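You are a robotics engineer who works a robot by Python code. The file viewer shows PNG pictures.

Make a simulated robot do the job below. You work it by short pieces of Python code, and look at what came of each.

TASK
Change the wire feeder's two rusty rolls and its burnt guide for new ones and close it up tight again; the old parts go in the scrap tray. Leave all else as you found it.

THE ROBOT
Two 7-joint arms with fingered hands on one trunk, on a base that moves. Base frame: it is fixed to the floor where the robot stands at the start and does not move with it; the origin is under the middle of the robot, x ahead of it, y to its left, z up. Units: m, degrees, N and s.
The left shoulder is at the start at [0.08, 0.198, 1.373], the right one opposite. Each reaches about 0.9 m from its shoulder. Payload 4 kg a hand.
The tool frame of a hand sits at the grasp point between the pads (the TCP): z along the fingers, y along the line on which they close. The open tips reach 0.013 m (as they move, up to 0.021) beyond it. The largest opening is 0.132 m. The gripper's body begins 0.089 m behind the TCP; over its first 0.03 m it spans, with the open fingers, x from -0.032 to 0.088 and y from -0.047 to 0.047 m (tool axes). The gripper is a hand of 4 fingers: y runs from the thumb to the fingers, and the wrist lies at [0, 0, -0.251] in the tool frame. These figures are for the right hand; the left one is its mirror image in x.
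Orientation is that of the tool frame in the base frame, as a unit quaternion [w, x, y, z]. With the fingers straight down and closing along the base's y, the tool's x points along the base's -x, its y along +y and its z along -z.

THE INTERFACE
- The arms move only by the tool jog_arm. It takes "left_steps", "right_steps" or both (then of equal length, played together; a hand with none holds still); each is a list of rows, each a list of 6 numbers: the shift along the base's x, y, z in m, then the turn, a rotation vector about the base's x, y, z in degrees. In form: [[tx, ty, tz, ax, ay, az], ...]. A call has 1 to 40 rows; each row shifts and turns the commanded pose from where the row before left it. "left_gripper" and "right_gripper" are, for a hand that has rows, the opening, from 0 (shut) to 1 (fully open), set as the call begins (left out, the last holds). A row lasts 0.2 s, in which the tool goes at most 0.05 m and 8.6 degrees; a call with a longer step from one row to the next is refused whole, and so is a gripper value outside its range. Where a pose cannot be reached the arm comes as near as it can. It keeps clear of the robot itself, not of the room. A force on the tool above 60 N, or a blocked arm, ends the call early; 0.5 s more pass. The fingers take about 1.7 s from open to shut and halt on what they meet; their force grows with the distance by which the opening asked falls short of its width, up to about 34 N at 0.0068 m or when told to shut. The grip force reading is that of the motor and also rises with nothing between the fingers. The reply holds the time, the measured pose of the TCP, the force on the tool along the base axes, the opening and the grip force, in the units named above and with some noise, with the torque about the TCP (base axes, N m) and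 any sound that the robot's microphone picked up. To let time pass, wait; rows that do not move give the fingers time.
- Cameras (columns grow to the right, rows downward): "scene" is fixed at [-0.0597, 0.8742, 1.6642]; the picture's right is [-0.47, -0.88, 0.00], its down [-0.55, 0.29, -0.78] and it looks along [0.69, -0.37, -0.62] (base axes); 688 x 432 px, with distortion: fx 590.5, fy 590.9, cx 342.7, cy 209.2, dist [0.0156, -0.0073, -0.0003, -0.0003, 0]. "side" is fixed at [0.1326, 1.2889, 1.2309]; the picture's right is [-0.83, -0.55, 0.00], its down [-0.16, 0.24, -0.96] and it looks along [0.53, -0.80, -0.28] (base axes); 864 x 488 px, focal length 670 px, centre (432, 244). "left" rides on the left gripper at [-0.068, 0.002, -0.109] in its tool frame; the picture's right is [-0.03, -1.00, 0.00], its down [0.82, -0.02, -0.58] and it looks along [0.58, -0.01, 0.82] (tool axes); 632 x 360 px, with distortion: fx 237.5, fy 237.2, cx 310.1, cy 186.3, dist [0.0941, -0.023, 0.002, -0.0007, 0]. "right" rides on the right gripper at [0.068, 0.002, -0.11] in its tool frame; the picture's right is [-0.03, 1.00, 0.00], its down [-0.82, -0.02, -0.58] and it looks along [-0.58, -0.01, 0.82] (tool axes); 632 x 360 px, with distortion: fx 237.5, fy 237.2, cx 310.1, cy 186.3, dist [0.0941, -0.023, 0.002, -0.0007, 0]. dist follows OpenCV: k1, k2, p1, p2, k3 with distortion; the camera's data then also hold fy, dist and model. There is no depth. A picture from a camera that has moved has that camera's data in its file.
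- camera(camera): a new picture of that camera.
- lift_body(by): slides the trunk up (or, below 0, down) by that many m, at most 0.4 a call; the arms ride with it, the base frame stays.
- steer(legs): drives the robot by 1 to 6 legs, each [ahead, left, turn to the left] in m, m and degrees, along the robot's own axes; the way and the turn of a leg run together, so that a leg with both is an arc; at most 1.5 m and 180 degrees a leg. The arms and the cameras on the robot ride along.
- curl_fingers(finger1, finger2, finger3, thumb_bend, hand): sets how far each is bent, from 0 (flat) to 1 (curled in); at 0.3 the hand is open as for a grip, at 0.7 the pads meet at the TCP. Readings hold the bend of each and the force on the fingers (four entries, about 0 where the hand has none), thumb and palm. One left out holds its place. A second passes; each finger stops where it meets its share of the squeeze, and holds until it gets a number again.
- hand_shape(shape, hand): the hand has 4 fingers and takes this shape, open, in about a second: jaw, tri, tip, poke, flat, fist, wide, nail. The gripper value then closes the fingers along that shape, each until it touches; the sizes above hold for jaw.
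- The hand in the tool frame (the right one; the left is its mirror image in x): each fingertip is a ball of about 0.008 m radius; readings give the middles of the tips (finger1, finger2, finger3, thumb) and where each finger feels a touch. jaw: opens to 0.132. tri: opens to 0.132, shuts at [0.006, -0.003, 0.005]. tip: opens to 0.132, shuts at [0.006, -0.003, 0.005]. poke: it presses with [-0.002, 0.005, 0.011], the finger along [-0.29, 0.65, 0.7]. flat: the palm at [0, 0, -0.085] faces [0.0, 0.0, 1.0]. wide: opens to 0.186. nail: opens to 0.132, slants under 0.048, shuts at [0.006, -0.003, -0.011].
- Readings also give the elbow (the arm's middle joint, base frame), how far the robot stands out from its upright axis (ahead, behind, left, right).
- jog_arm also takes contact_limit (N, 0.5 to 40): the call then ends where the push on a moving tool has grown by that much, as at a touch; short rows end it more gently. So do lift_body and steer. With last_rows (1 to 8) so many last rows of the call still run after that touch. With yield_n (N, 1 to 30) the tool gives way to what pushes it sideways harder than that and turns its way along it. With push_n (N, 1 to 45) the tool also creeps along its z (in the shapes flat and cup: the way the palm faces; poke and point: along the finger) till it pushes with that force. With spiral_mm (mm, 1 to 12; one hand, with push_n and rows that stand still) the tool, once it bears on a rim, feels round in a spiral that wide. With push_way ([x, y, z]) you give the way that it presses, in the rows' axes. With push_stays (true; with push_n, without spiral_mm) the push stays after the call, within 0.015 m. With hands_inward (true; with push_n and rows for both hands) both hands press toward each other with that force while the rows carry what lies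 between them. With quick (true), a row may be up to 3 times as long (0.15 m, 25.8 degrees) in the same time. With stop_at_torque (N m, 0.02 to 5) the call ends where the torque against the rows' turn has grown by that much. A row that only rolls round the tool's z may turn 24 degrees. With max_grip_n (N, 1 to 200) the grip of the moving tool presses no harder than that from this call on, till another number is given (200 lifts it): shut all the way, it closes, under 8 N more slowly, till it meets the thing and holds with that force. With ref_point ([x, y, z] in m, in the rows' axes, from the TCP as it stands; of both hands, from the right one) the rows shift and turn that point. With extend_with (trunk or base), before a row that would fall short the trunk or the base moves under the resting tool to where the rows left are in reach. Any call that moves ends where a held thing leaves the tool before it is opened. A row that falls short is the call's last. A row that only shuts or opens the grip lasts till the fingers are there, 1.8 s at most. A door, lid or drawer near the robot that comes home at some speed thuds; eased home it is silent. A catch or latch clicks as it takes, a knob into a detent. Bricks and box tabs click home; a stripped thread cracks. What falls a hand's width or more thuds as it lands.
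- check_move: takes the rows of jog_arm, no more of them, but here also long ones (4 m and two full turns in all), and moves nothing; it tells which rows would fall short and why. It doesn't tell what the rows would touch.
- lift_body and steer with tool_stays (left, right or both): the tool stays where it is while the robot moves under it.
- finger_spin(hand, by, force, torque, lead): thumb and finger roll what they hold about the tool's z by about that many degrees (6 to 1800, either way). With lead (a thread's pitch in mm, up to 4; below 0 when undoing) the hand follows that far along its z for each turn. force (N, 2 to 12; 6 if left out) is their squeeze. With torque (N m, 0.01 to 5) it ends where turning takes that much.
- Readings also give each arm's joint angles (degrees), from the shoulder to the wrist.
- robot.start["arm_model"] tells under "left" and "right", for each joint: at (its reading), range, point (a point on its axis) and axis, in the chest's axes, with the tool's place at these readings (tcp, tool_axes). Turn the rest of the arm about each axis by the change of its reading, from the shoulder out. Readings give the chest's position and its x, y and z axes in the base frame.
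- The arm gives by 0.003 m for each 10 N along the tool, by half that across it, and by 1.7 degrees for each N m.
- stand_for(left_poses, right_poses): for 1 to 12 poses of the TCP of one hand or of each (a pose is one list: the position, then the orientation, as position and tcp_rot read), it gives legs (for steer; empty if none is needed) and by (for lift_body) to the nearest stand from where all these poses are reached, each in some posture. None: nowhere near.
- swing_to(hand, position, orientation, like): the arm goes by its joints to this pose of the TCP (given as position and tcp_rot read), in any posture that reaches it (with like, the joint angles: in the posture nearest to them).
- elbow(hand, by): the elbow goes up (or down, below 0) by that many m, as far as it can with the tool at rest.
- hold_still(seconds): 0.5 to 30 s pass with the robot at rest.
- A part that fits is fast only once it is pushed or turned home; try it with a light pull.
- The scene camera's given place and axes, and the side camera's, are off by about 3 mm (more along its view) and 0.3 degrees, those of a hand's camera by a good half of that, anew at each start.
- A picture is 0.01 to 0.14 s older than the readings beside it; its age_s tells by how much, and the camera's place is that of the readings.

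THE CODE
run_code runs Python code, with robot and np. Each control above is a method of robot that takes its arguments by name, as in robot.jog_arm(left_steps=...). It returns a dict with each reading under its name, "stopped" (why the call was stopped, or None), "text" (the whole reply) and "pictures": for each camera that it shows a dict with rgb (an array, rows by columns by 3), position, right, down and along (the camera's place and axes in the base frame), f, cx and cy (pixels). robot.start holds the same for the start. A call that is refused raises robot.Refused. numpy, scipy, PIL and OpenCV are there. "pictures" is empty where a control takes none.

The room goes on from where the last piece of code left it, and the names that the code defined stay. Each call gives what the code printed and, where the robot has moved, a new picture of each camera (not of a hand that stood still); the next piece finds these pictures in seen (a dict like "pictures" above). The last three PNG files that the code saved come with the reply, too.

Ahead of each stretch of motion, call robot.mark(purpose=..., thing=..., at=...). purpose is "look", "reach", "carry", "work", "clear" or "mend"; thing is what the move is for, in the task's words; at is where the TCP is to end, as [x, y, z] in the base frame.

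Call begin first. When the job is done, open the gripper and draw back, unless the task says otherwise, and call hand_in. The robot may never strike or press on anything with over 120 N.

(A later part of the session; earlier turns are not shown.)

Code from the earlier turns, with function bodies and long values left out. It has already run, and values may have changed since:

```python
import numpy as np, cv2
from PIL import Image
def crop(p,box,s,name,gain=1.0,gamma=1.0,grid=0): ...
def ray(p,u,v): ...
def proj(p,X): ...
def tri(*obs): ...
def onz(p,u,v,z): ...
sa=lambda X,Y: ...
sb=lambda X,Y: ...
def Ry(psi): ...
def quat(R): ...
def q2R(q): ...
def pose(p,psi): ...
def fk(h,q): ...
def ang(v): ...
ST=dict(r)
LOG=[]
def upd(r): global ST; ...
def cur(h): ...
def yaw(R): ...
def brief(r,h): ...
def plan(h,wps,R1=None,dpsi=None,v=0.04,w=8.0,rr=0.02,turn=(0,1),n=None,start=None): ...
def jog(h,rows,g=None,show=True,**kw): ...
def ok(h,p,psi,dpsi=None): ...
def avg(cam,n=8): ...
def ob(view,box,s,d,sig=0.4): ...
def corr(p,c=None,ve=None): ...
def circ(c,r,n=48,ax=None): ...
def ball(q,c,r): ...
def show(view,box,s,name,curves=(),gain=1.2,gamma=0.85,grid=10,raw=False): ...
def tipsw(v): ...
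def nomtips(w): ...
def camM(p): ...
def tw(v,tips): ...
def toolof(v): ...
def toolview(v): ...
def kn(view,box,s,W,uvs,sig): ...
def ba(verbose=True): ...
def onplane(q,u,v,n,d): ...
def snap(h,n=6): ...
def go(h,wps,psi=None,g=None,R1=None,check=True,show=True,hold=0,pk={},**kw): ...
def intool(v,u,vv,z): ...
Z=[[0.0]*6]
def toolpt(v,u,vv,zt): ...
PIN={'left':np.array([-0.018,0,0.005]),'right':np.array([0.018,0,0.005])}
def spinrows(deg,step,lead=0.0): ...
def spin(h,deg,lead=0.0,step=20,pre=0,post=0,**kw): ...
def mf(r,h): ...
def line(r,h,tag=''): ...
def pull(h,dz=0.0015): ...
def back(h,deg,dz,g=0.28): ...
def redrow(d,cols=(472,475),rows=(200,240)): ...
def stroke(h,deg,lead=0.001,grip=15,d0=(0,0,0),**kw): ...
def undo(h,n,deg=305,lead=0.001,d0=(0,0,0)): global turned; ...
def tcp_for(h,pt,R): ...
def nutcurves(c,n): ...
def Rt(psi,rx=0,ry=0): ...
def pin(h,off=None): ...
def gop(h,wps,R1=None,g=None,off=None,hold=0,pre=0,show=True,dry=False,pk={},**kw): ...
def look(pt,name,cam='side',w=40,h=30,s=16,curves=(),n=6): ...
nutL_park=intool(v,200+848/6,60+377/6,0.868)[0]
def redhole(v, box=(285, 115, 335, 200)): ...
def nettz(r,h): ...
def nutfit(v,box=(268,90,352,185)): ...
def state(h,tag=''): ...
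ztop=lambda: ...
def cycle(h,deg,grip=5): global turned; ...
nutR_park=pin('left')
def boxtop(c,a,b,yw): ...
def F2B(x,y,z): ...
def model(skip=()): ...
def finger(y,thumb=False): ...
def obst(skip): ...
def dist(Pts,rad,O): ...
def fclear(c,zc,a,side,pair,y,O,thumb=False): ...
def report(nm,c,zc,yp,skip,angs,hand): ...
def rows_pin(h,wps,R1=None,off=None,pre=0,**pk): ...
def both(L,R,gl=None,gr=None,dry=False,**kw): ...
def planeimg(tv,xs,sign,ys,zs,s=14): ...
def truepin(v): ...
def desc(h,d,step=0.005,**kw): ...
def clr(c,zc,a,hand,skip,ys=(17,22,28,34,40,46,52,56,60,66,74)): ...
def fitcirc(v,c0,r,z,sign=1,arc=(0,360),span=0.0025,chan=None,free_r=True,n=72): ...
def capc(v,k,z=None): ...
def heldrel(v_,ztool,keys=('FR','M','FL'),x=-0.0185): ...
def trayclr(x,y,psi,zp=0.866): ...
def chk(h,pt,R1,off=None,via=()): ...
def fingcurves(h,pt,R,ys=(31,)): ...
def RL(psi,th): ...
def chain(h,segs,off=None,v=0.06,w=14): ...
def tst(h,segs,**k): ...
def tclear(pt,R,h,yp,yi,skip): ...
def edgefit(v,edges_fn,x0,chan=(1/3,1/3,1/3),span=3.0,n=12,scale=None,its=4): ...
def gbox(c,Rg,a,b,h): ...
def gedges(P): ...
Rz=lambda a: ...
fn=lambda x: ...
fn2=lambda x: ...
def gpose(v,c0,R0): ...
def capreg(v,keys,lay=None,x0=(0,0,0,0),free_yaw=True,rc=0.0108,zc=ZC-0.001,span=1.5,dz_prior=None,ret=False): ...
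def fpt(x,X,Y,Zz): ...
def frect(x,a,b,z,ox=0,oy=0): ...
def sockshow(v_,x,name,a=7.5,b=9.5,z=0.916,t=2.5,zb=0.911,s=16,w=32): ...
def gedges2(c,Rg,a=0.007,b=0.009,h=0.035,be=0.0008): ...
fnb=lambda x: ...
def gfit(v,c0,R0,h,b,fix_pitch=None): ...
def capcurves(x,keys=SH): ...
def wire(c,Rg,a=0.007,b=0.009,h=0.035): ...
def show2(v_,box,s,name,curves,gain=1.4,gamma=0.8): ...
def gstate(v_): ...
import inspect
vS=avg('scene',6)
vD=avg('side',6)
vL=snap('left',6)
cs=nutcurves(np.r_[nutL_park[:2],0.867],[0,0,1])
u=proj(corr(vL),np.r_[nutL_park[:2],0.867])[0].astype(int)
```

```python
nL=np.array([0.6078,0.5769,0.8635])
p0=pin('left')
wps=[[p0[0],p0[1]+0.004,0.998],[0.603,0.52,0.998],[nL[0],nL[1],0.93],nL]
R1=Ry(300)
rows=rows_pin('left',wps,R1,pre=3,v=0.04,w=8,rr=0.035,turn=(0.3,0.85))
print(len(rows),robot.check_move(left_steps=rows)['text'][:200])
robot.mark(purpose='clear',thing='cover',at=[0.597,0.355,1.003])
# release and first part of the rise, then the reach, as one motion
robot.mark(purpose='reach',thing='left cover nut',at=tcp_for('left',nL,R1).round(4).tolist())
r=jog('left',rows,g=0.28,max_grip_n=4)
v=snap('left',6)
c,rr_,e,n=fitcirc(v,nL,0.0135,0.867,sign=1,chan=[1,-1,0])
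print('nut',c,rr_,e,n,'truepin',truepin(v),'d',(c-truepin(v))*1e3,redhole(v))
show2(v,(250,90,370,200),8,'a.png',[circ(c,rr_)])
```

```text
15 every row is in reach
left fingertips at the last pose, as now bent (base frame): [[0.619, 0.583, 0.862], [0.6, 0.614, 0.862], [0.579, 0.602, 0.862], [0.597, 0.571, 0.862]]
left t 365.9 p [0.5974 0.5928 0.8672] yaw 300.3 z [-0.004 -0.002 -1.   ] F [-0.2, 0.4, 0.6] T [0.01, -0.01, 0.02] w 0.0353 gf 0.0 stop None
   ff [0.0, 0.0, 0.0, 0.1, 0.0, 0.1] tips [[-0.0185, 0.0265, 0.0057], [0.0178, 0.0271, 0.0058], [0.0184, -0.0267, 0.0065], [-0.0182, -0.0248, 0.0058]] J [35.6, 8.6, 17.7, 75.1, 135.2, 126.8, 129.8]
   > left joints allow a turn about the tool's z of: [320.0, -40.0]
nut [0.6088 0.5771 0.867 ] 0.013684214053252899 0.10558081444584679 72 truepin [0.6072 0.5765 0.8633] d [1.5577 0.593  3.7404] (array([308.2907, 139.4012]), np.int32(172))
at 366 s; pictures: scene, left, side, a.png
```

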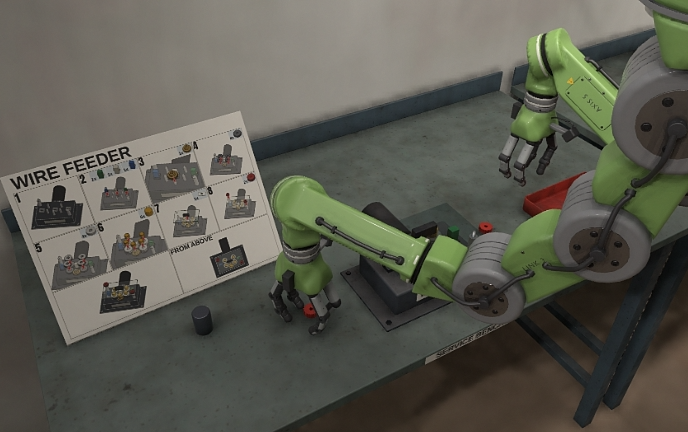

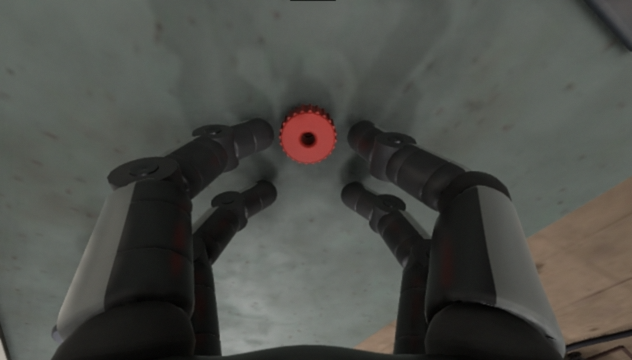

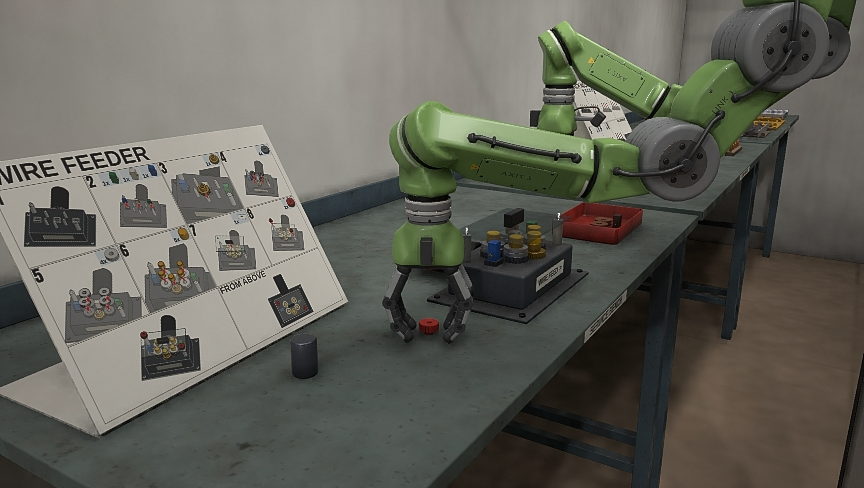

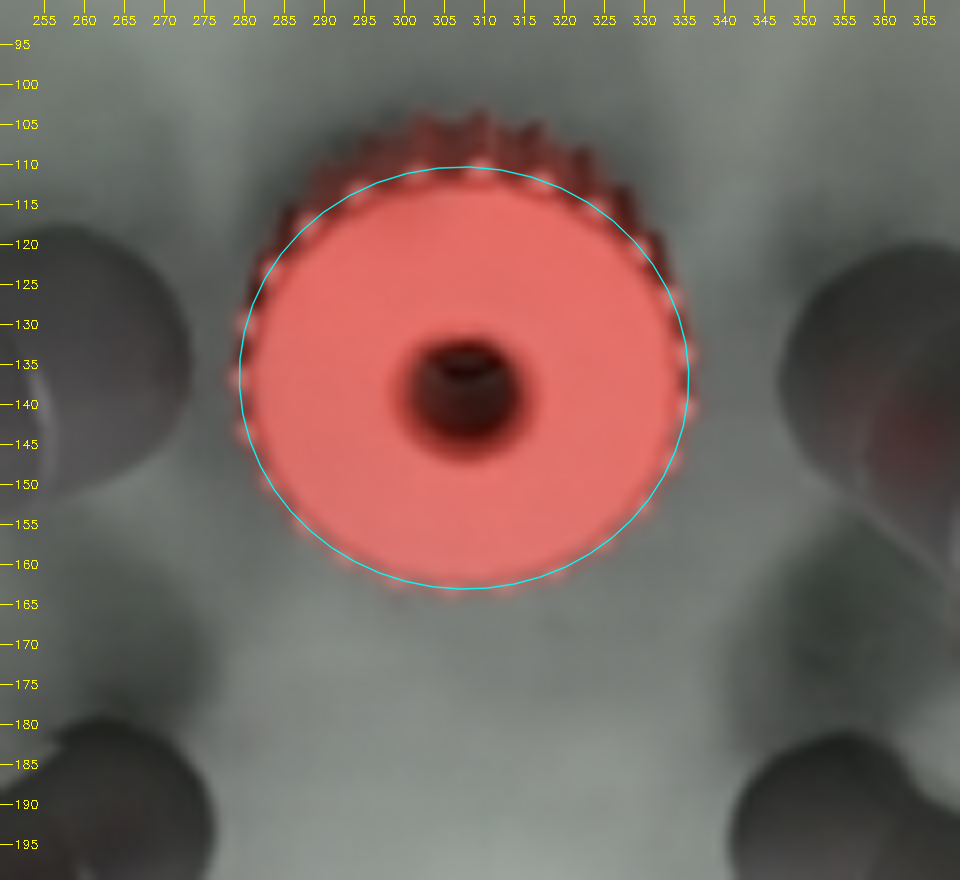

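```python
p,R=cur('left');d=R[:,1]*0.0012+R[:,0]*(-0.0003);d[2]=-0.0012
robot.mark(purpose='reach',thing='left cover nut',at=(p+d).round(4).tolist())
r=jog('left',[list(map(float,d))+[0,0,0]]+Z*3,g=0.08,max_grip_n=4)
v=snap('left',6)
c,rr_,e,n=fitcirc(v,c,0.0135,0.867,sign=1,chan=[1,-1,0])
p_,R_=toolof(v)
print('nut',c,rr_,e,n,'truepin',truepin(v),'d tool',R_.T@(c-truepin(v))*1e3,redhole(v))
show2(v,(250,90,370,200),8,'a.png',[circ(c,rr_)])
```

```text
left t 367.0 p [0.6001 0.5926 0.8666] yaw 300.4 z [ 0.003 -0.002 -1.   ] F [-0.6, -0.1, 1.2] T [0.02, 0.0, -0.01] w 0.018 gf 4.6 stop None
   ff [4.9, 0.0, 0.0, 0.0, 5.0, 0.0] tips [[-0.0172, 0.0201, 0.0062], [0.0175, 0.0111, 0.0027], [0.0181, -0.0116, 0.0027], [-0.0179, -0.0183, 0.0064]] J [35.6, 8.8, 17.5, 75.0, 135.5, 126.3, 130.1]
   > left_mean force: [-0.6, 0.05, 0.84]
   > left_touch: [[-0.0196, 0.0141, 0.0058], -, -, [-0.0181, -0.0114, 0.0059]]
   > right_mean force: [-0.15, 0.13, -0.18]
   > left joints allow a turn about the tool's z of: [310.0, -40.0]
nut [0.609  0.5773 0.867 ] 0.013523735492984156 0.10720619953570425 72 truepin [0.6085 0.5765 0.8619] d tool [ 0.4444  0.9155 -5.0983] (array([309.5   , 141.4766]), np.int32(171))
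at 367 s; pictures: scene, left, side, a.png
```

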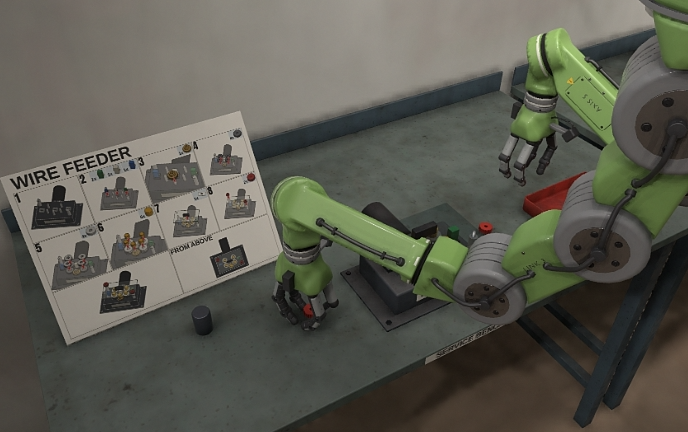

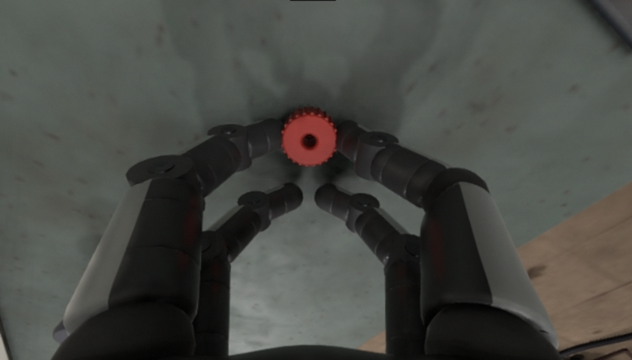

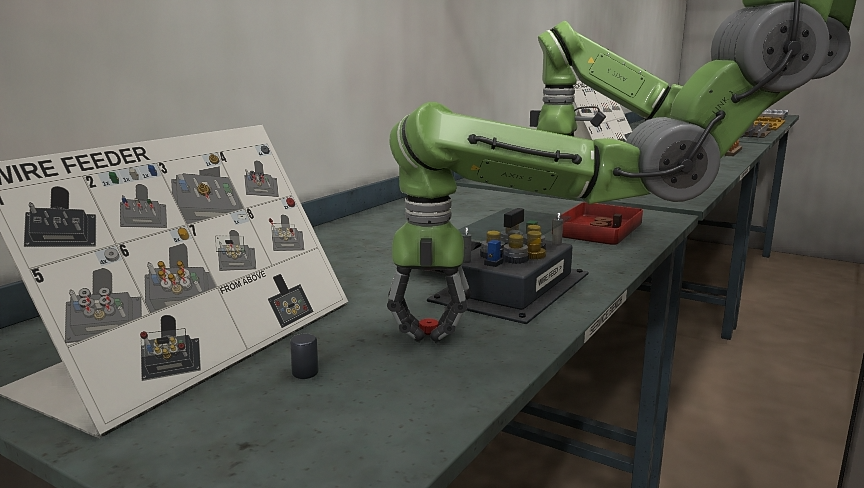

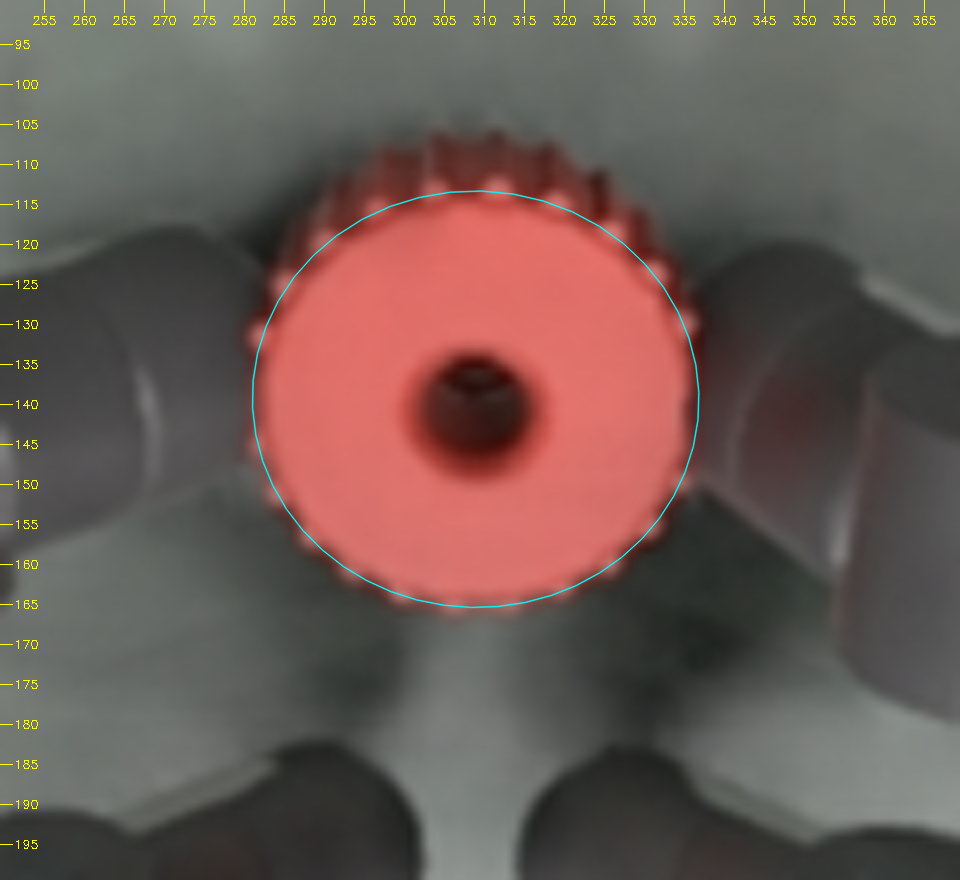

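```python
nutoff=R_.T@(c-p_)   # top centre of the nut in the tool frame
print(nutoff)
studL=F2B(42,82,0.9655);studR=F2B(-42,-82,0.9655);print(studL,studR)
R1=Ry(327);hov=studL+R1[:,0]*0.016;hov[2]=0.985
p0=pin('left')
robot.mark(purpose='carry',thing='left cover nut',at=tcp_for('left',hov,R1).round(4).tolist())
r=gop('left',[[p0[0],p0[1]-0.002,0.92],[0.612,0.51,0.99],hov],R1,pk=dict(v=0.03,w=6,rr=0.035,turn=(0.2,0.9)))
v=snap('left',8);p_,R_=toolof(v)
cs=[circ(p_+R_@nutoff,0.0135),circ(studL,0.0025),circ(studL-[0,0,0.008],0.0025),circ(studL-[0,0,0.011],0.008)]
show2(v,(260,60,360,175),8,'a.png',cs)
show2(v,(260,60,360,175),8,'b.png',[])
```

```text
[-0.0176  0.0009 -0.0001]
[0.6353 0.4341 0.9655] [0.555  0.2682 0.9655]
left t 369.4 p [0.6065 0.451  0.9894] yaw 326.8 z [-0.003  0.003 -1.   ] F [-0.6, -0.6, 0.0] T [0.02, -0.04, 0.03] w 0.0167 gf 4.2 stop None
   ff [4.8, 0.0, 0.1, 0.1, 4.8, 0.0] tips [[-0.0176, 0.0188, 0.0062], [0.0183, 0.0094, 0.0033], [0.0178, -0.0093, 0.0033], [-0.0183, -0.0192, 0.0065]] J [17.2, -13.9, 55.0, 77.1, 104.5, 165.0, 144.3]
   > left_touch: [[-0.0195, 0.0134, 0.006], -, -, [-0.0181, -0.0134, 0.0056]]
   > left joints allow a turn about the tool's z of: [340.0, -20.0]
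at 369 s; pictures: scene, left, side, a.png, b.png
```

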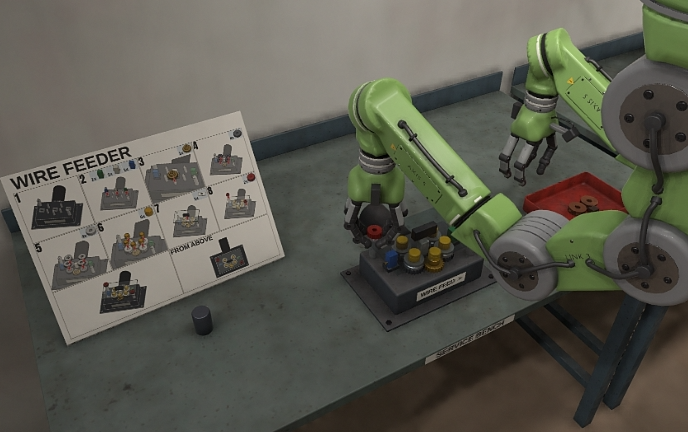

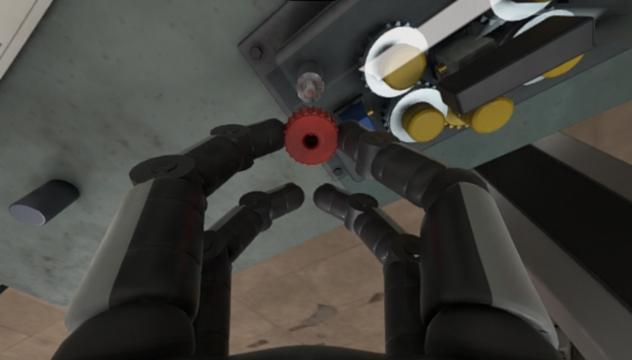

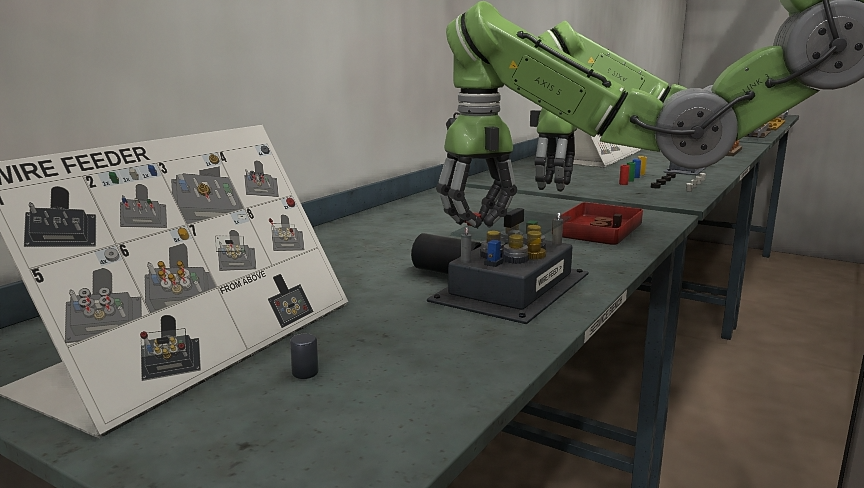

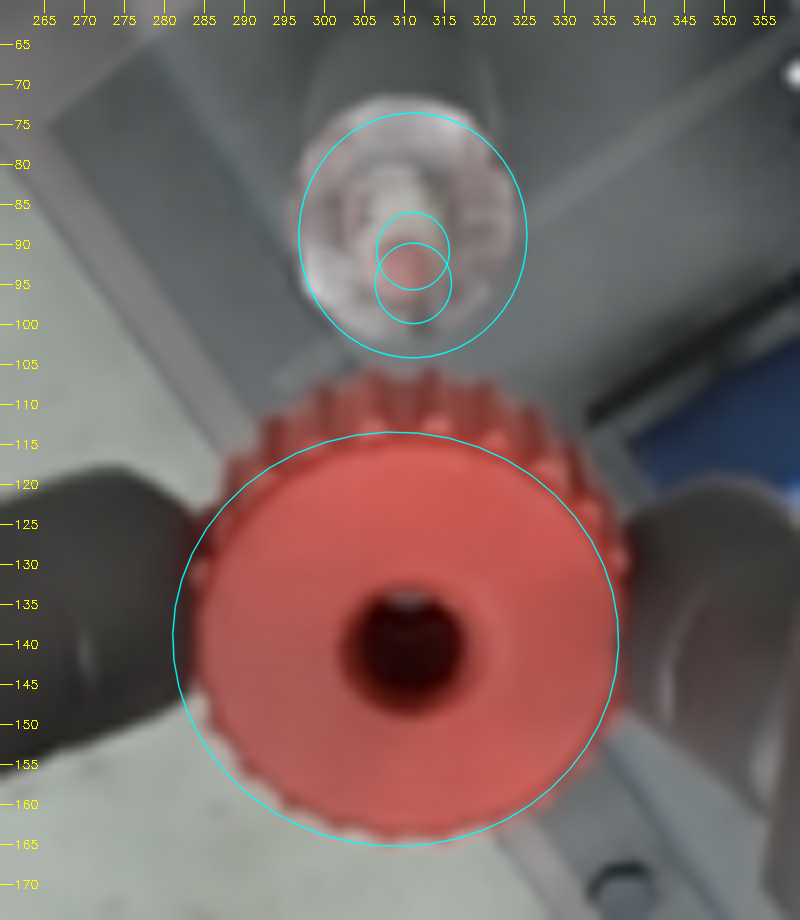

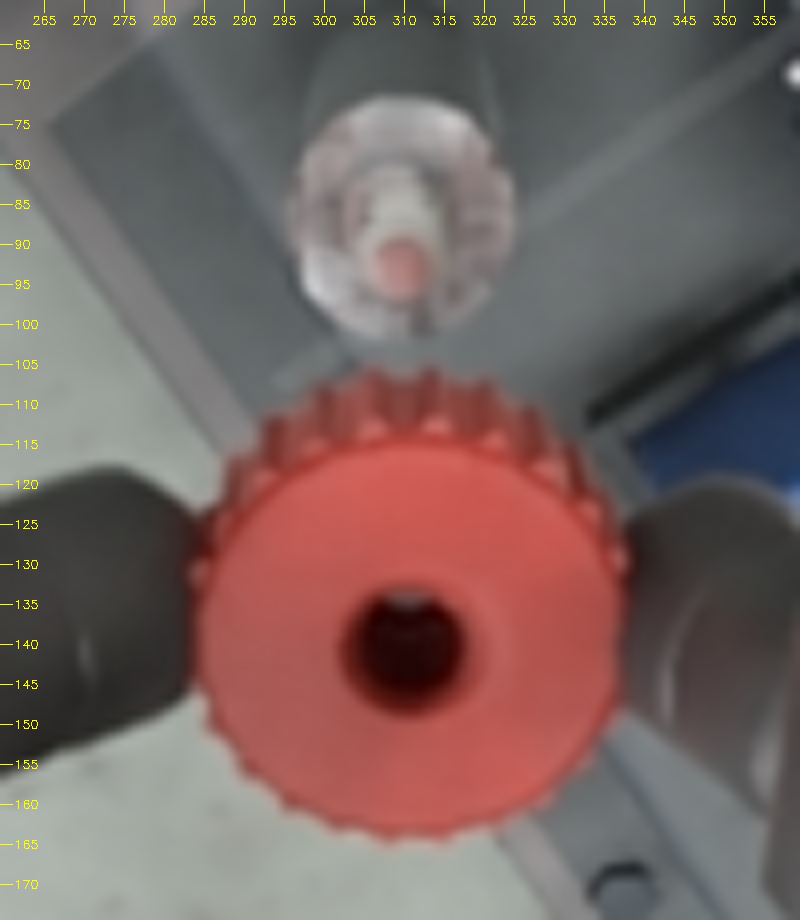

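```python
q=corr(v)
s1=onz(q,309.2,92.3,0.9655);s2=onz(q,309.3,86.1,0.9545)
ztop_=(p_+R_@nutoff)[2]
nt=onz(q,309.9,140.5,ztop_)
print(s1,s2,nt,p_+R_@nutoff)
nutoff=R_.T@(nt-p_);print(nutoff)
tgt=(s1+s2)/2
nb=nt+R_[:,2]*0.016
d=tgt-nb;print('d',d*1e3,'nut bottom',nb)
dz=0.9605-nb[2]
rows=[[d[0]*a,d[1]*a,b,0,0,0] for a,b in [(0.3,-0.0005),(0.45,-0.001),(0.25,-0.002)]]
rest=dz+0.0035;N=6
rows+=[[0,0,rest/N,0,0,0]]*N
rows=[[float(x) for x in r_] for r_ in rows]
robot.mark(purpose='carry',thing='left cover nut',at=(cur('left')[0]+[d[0],d[1],dz+0.002]).round(4).tolist())
r=jog('left',rows,contact_limit=2.0)
v=snap('left',8);p_,R_=toolof(v);print('nut top',p_+R_@nutoff,'pin',pin('left'))
show2(v,(260,75,360,190),8,'a.png',[circ(p_+R_@nutoff,0.0135),circ(studL,0.0025)])
dd=look(studL,'b.png','side',30,22,16)
```

```text
[0.6369 0.4342 0.9655] [0.6373 0.434  0.9545] [0.623  0.4425 0.9891] [0.6229 0.4431 0.9891]
[-0.018   0.0005 -0.0001]
d [ 14.1387  -8.3691 -13.0741] nut bottom [0.623  0.4425 0.9731]
left t 372.1 p [0.6218 0.444  0.9784] yaw 326.6 z [-0.004  0.001 -1.   ] F [0.4, 0.0, 0.6] T [0.01, -0.01, 0.05] w 0.0182 gf 3.9 stop stopped in row 9 (left hand): the force on the tool changed by as much as was asked; the commanded pose now lies on the row's line, as far along as the tool got
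   ff [5.1, 0.1, 0.1, 0.0, 5.2, 0.0] tips [[-0.0176, 0.0188, 0.0062], [0.0183, 0.0094, 0.0033], [0.0178, -0.0093, 0.0033], [-0.0189, -0.0187, 0.0053]] J [15.5, -9.0, 47.7, 79.0, 106.7, 162.8, 148.0]
   > left_touch: [[-0.0194, 0.0125, 0.0056], -, -, [-0.0179, -0.0128, 0.0055]]
   > left joints allow a turn about the tool's z of: [350.0, -20.0]
   > stopped in row 9 (left hand): the force on the tool changed by as much as was asked; the commanded pose now lies on the row's line, as far along as the tool got
nut top [0.6368 0.4335 0.9794] pin [0.6368 0.4341 0.9733]
at 372 s; pictures: scene, left, side, a.png, b.png
```

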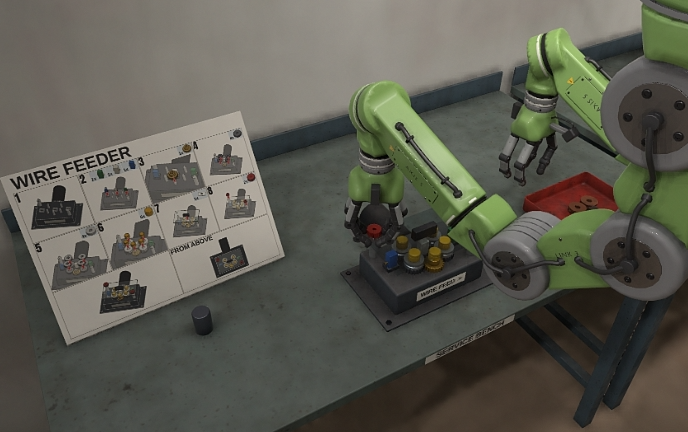

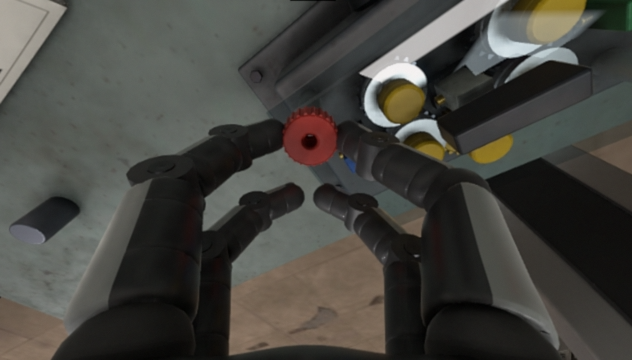

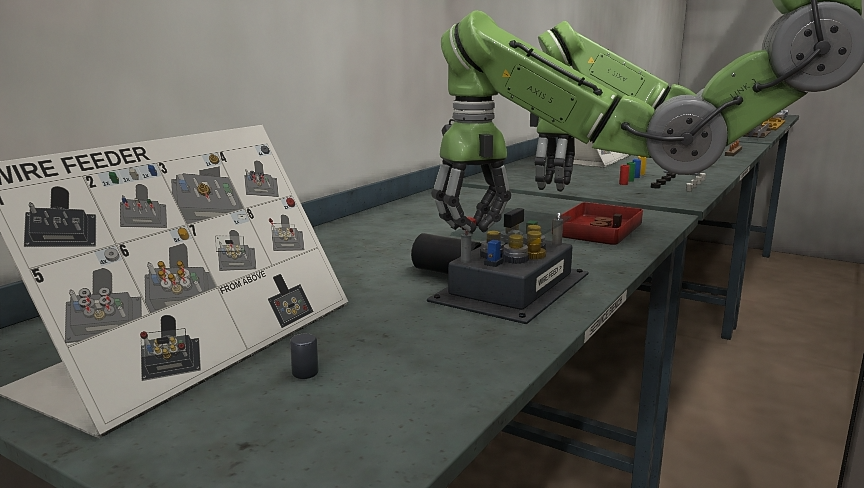

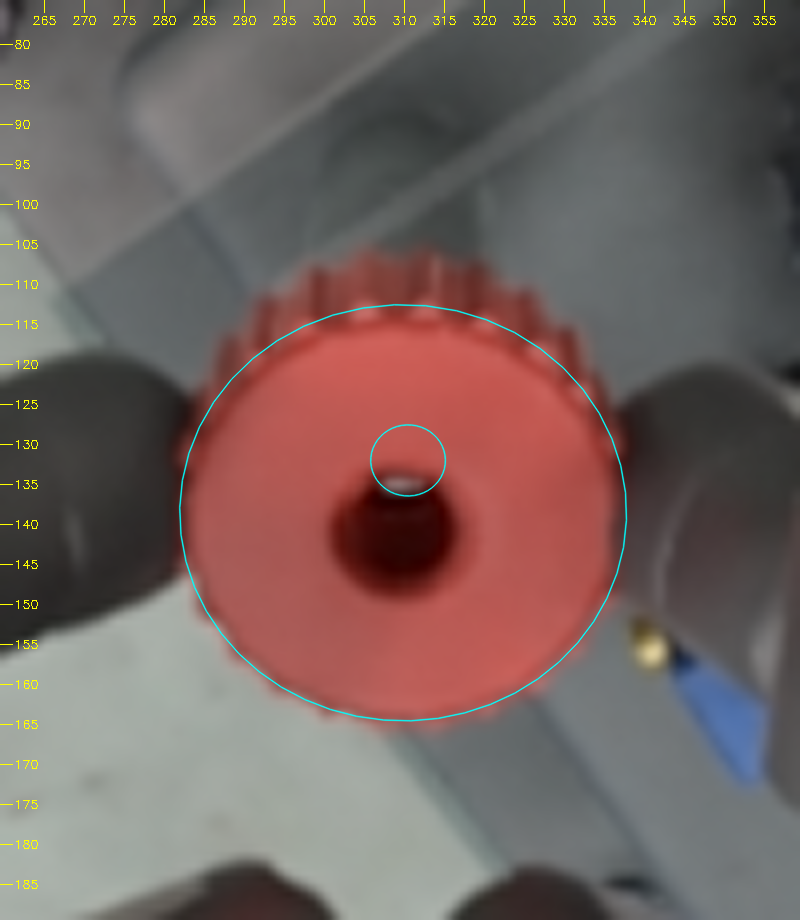

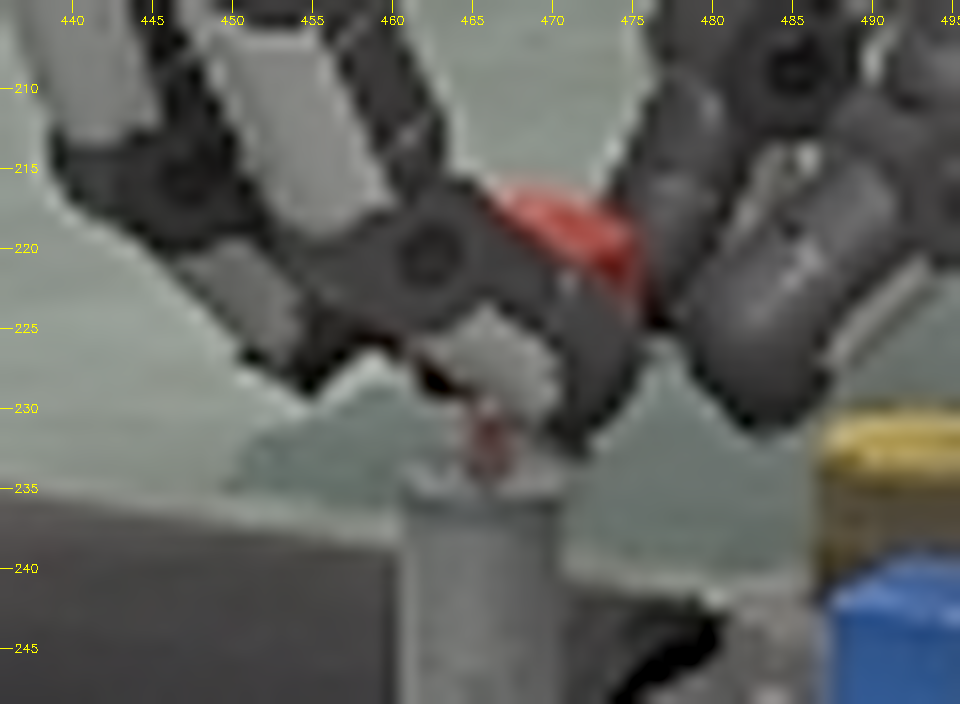

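```python
def cw(h,deg,grip=6,d0=(0,0,0),pre=2,lead=0.001,step=19,**kw):
    ref=(cur(h)[1]@PIN[h]).tolist()
    rows=([list(map(float,d0))+[0,0,0]] if np.any(d0) or pre else [])+Z*max(0,pre-1)+spinrows(-deg,step,lead)
    r=jog(h,rows,g=0.08,max_grip_n=grip,quick=True,ref_point=ref,show=False,**kw);line(r,h,'cw');return r
def nstate(h,ztop,name='a.png'):
    v=snap(h,6);p_,R_=toolof(v);c,rr_,e,n=fitcirc(v,truepin(v),0.0135,ztop,sign=1,chan=[1,-1,0],span=0.003)
    print('  nut',c,'r %.2f'%(rr_*1e3),'e %.2f'%e,'tool mm',(R_.T@(c-truepin(v))*1e3).round(2),'hole',redhole(v)[0].round(1),'pin',pin(h))
    show2(v,(260,85,360,190),6,name,[circ(c,rr_)]);return v,c
robot.mark(purpose='work',thing='left cover nut',at=tcp_for('left',[0.6368,0.434,0.972],Ry(25)).round(4).tolist())
r=cw('left',302,grip=6,d0=(0,0,-0.0006),pre=1)
v,c=nstate('left',0.978)
dd=look(studL,'b.png','side',30,22,16,nutcurves(np.r_[studL[:2],0.978],[0,0,1]))
```

```text
cw t 376.4 [0.6204 0.4255 0.9758] yaw 25 F [-0.8, -1.4, 2.6] mean None T [0.03, -0.04, 0.02] ff [7.5, 0.1, 0.0, 0.1, 7.6, 0.1] J7 -127.1  []
  nut [0.6367 0.4341 0.978 ] r 14.49 e 0.65 tool mm [-0.37  0.57 -5.19] hole [309.4 141.6] pin [0.6367 0.433  0.9707]
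at 376 s; pictures: scene, left, side, a.png, b.png
```

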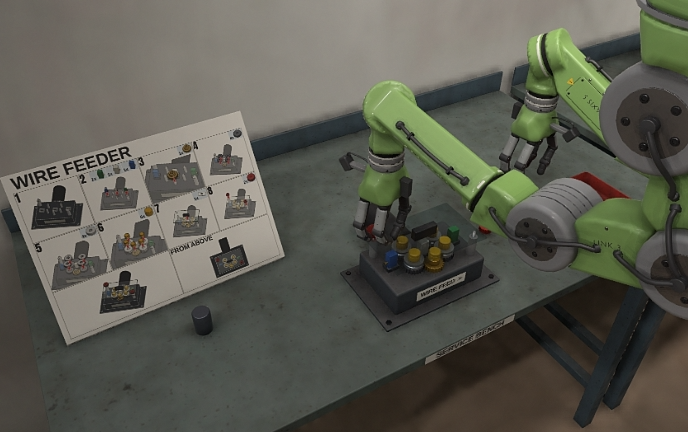

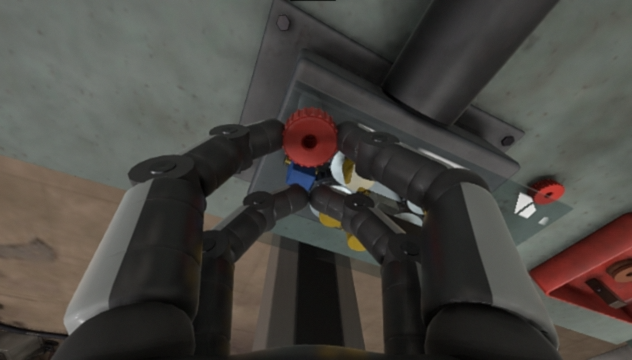

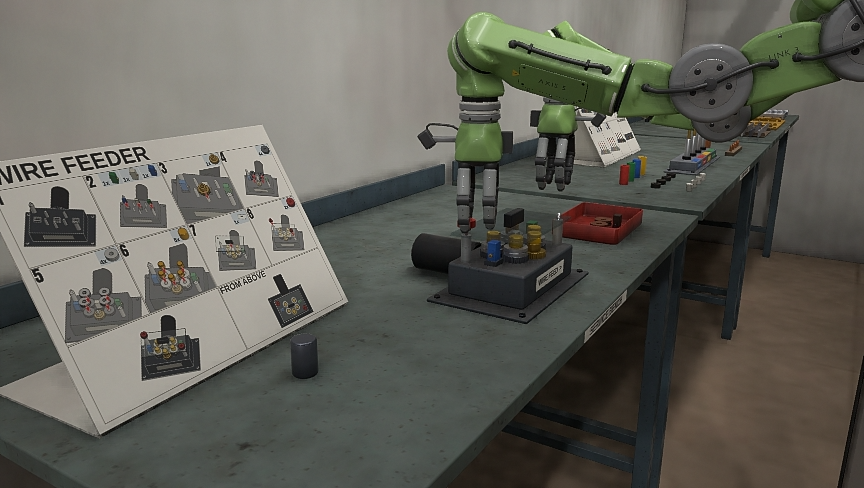

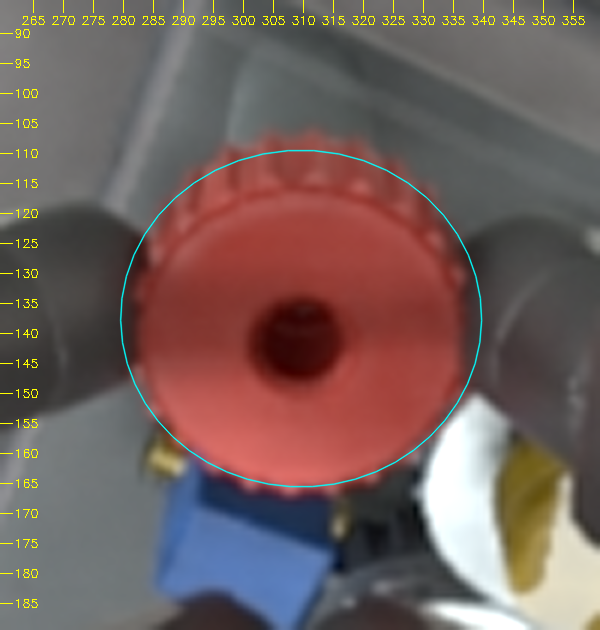

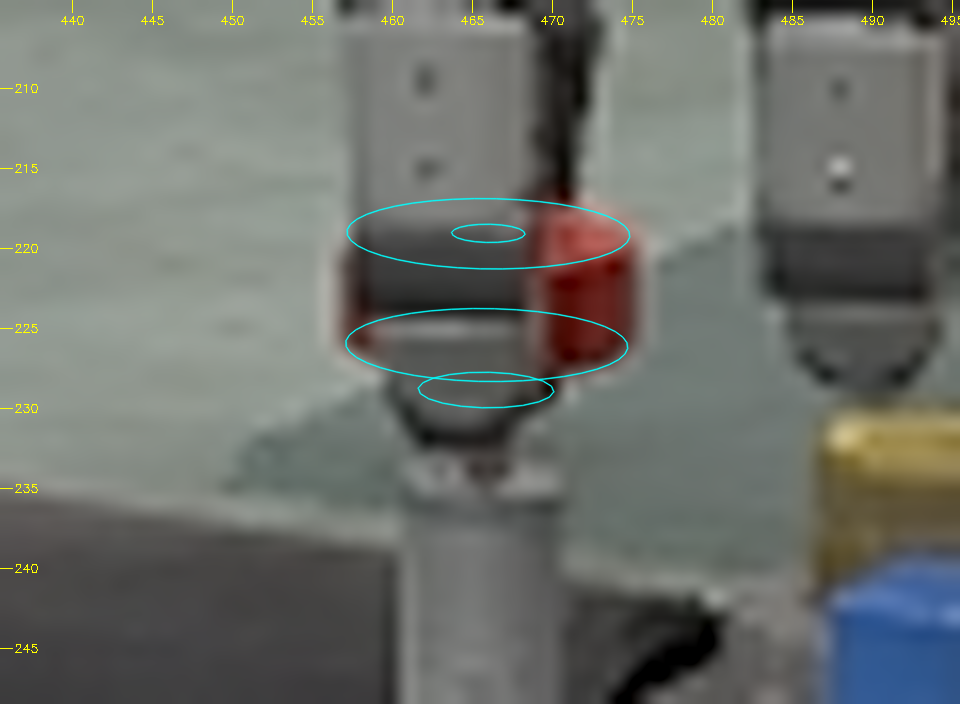

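```python
def nutz(pt,cam='side',n=10,name=None):
    """height of the red mass in a fixed camera, as the mean row of its top edge"""
    d=avg(cam,n);u=proj(corr(d),pt)[0].astype(int);a=d['rgbf'][u[1]-14:u[1]+16,u[0]-14:u[0]+15]
    w=np.clip((a[...,0]-a[...,1])/(a[...,0]+a[...,1]+1)-0.08,0,0.3)/0.3
    return d,w,u
r=back('left',302,0.0003)
v,c=nstate('left',0.978)
dd=avg('side',10);ds=avg('scene',10)
cs=nutcurves(np.r_[studL[:2],0.978],[0,0,1])
u=proj(corr(dd),studL)[0].astype(int);show2(dd,(u[0]-24,u[1]-22,u[0]+24,u[1]+14),20,'b.png',cs)
u=proj(corr(ds),studL)[0].astype(int);show2(ds,(u[0]-24,u[1]-22,u[0]+24,u[1]+14),20,'c.png',cs)
REF=[(dd,ds,v)]
```

```text
back t 381.1 [0.6207 0.4422 0.9773] yaw 327 F [0.7, 0.0, -0.1] mean None T [0.03, 0.01, -0.02] ff [0.0, 0.1, 0.1, 0.1, 0.0, 0.0] J7 145.9  []
  nut [0.6371 0.433  0.978 ] r 14.05 e 0.43 tool mm [-1.06  0.21 -5.66] hole [310.1 141.5] pin [0.6357 0.4323 0.9722]
at 381 s; pictures: scene, left, side, a.png, b.png, c.png
```

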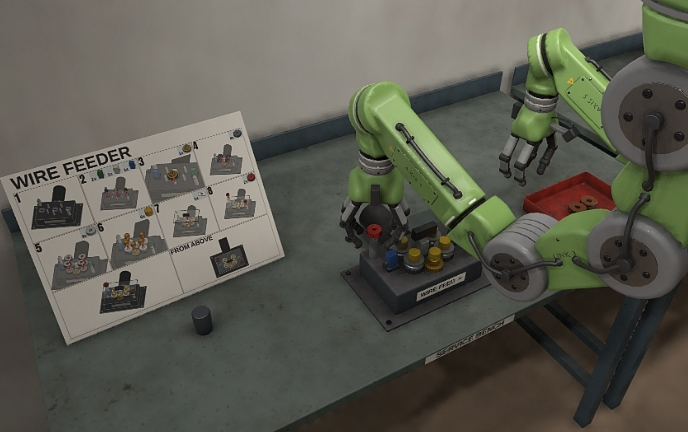

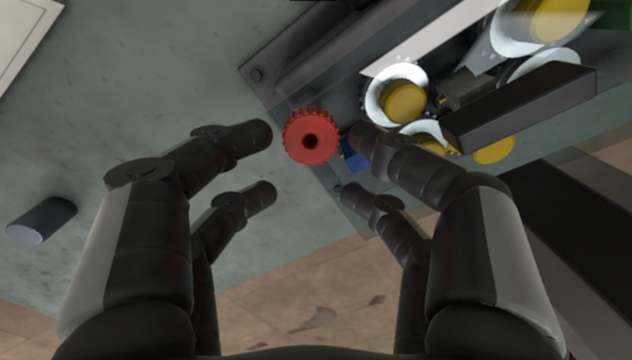

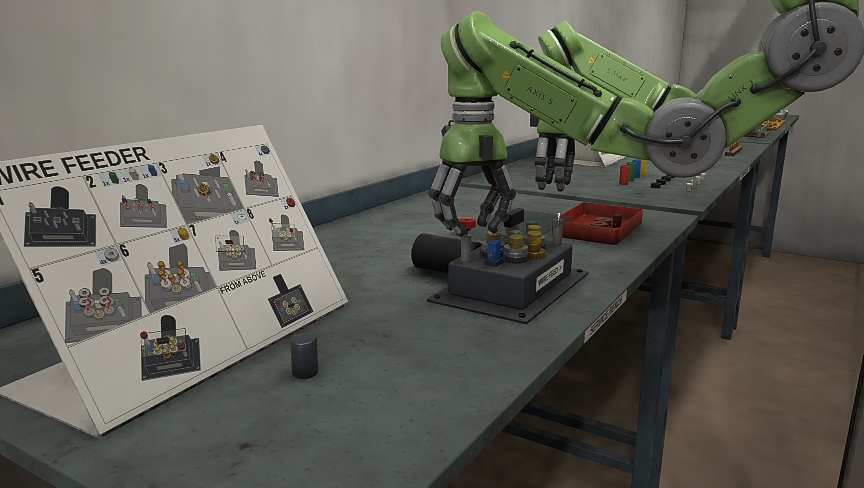

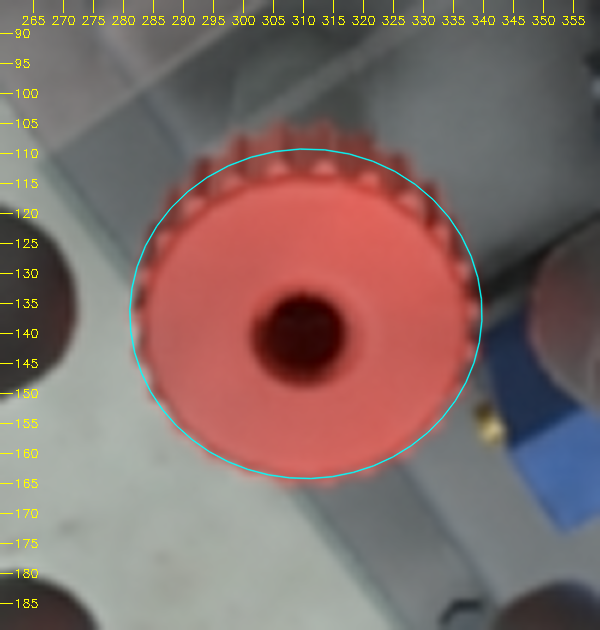

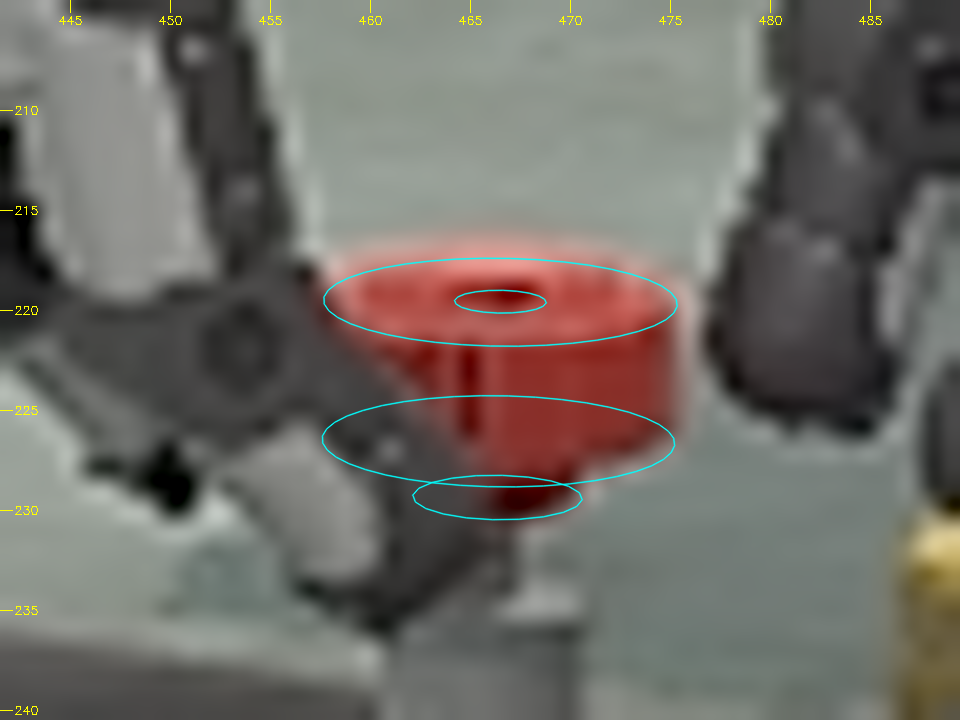

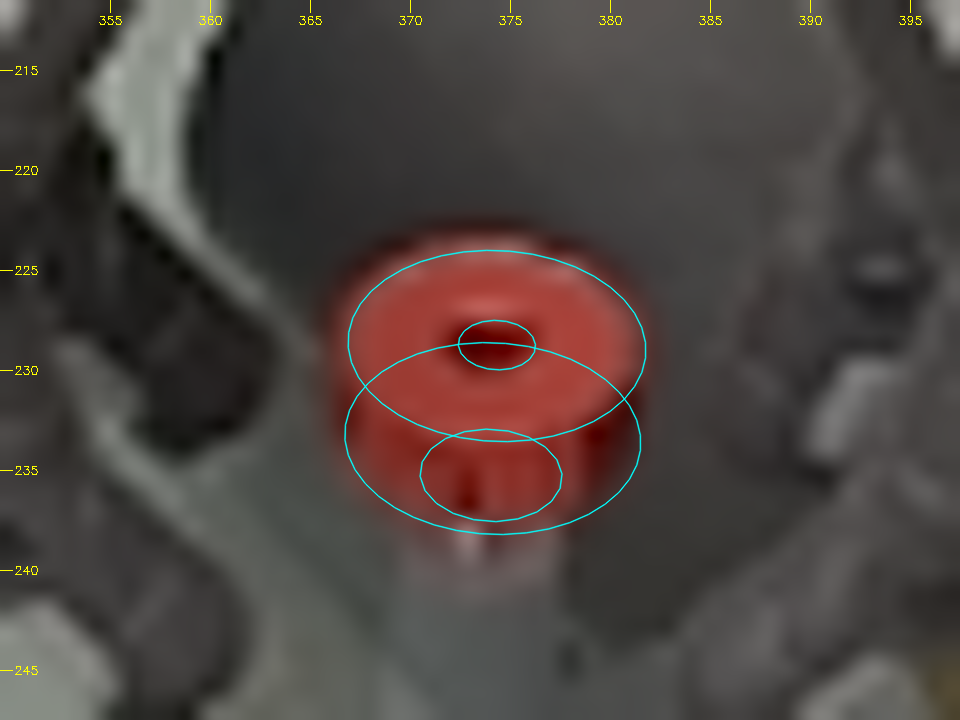

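```python
def topedge(d,pt,half=3):
    im=d['rgbf'] if 'rgbf' in d else d['rgb'].astype(float)
    u=np.round(proj(corr(dict(d,cam='side')),pt)[0]).astype(int)
    a=im[u[1]-16:u[1]+4,u[0]-half:u[0]+half+1].mean(1);c=a[:,0]-a[:,1]
    hi=c.max();lo=np.median(c[:3]);t=(hi+lo)/2;k=int(np.argmax(c>t))
    return u[1]-16+k-1+(t-c[k-1])/(c[k]-c[k-1])
S0=robot.start['pictures']['side']
e0L=topedge(S0,studL);e0R=topedge(S0,studR)
def pxmm(pt):
    q=corr(dd);return (proj(q,pt)[0][1]-proj(q,pt+[0,0,0.001])[0][1])
def above(d,pt,e0): return (e0-topedge(d,pt))/pxmm(pt)
print('start edge',e0L,e0R,'now above seat mm',above(dd,studL,e0L))
r=cw('left',302,grip=6,d0=(0.0004,0.0003,0),pre=3,lead=0.0016)
v,c=nstate('left',0.978)
r=back('left',302,0.0003)
dd=avg('side',10);v,c=nstate('left',0.978)
print('above seat mm',above(dd,studL,e0L))
u=proj(corr(dd),studL)[0].astype(int);show2(dd,(u[0]-24,u[1]-22,u[0]+24,u[1]+14),20,'b.png',cs)
```

```text
start edge 219.60166666666666 205.6016129032258 now above seat mm 4.508333262277515
cw t 386.3 [0.6207 0.426  0.9755] yaw 25 F [-1.5, -1.6, 2.0] mean None T [0.0, -0.04, -0.01] ff [6.4, 0.1, 0.0, 0.1, 7.2, 0.0] J7 -125.9  []
  nut [0.6384 0.4354 0.978 ] r 14.16 e 0.59 tool mm [-1.7   0.93 -8.11] hole [309.  141.8] pin [0.6371 0.4335 0.9705]
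back t 390.7 [0.621  0.4435 0.975 ] yaw 327 F [-0.4, -0.1, -0.1] mean None T [-0.03, 0.04, 0.03] ff [0.1, 0.1, 0.0, 0.0, 0.0, 0.1] J7 146.0  []
  nut [0.6375 0.4341 0.978 ] r 13.91 e 0.34 tool mm [-0.73 -0.33 -7.89] hole [311.3 144. ] pin [0.6361 0.4337 0.9699]
above seat mm 3.703321911993023
at 391 s; pictures: scene, side, a.png, b.png
```

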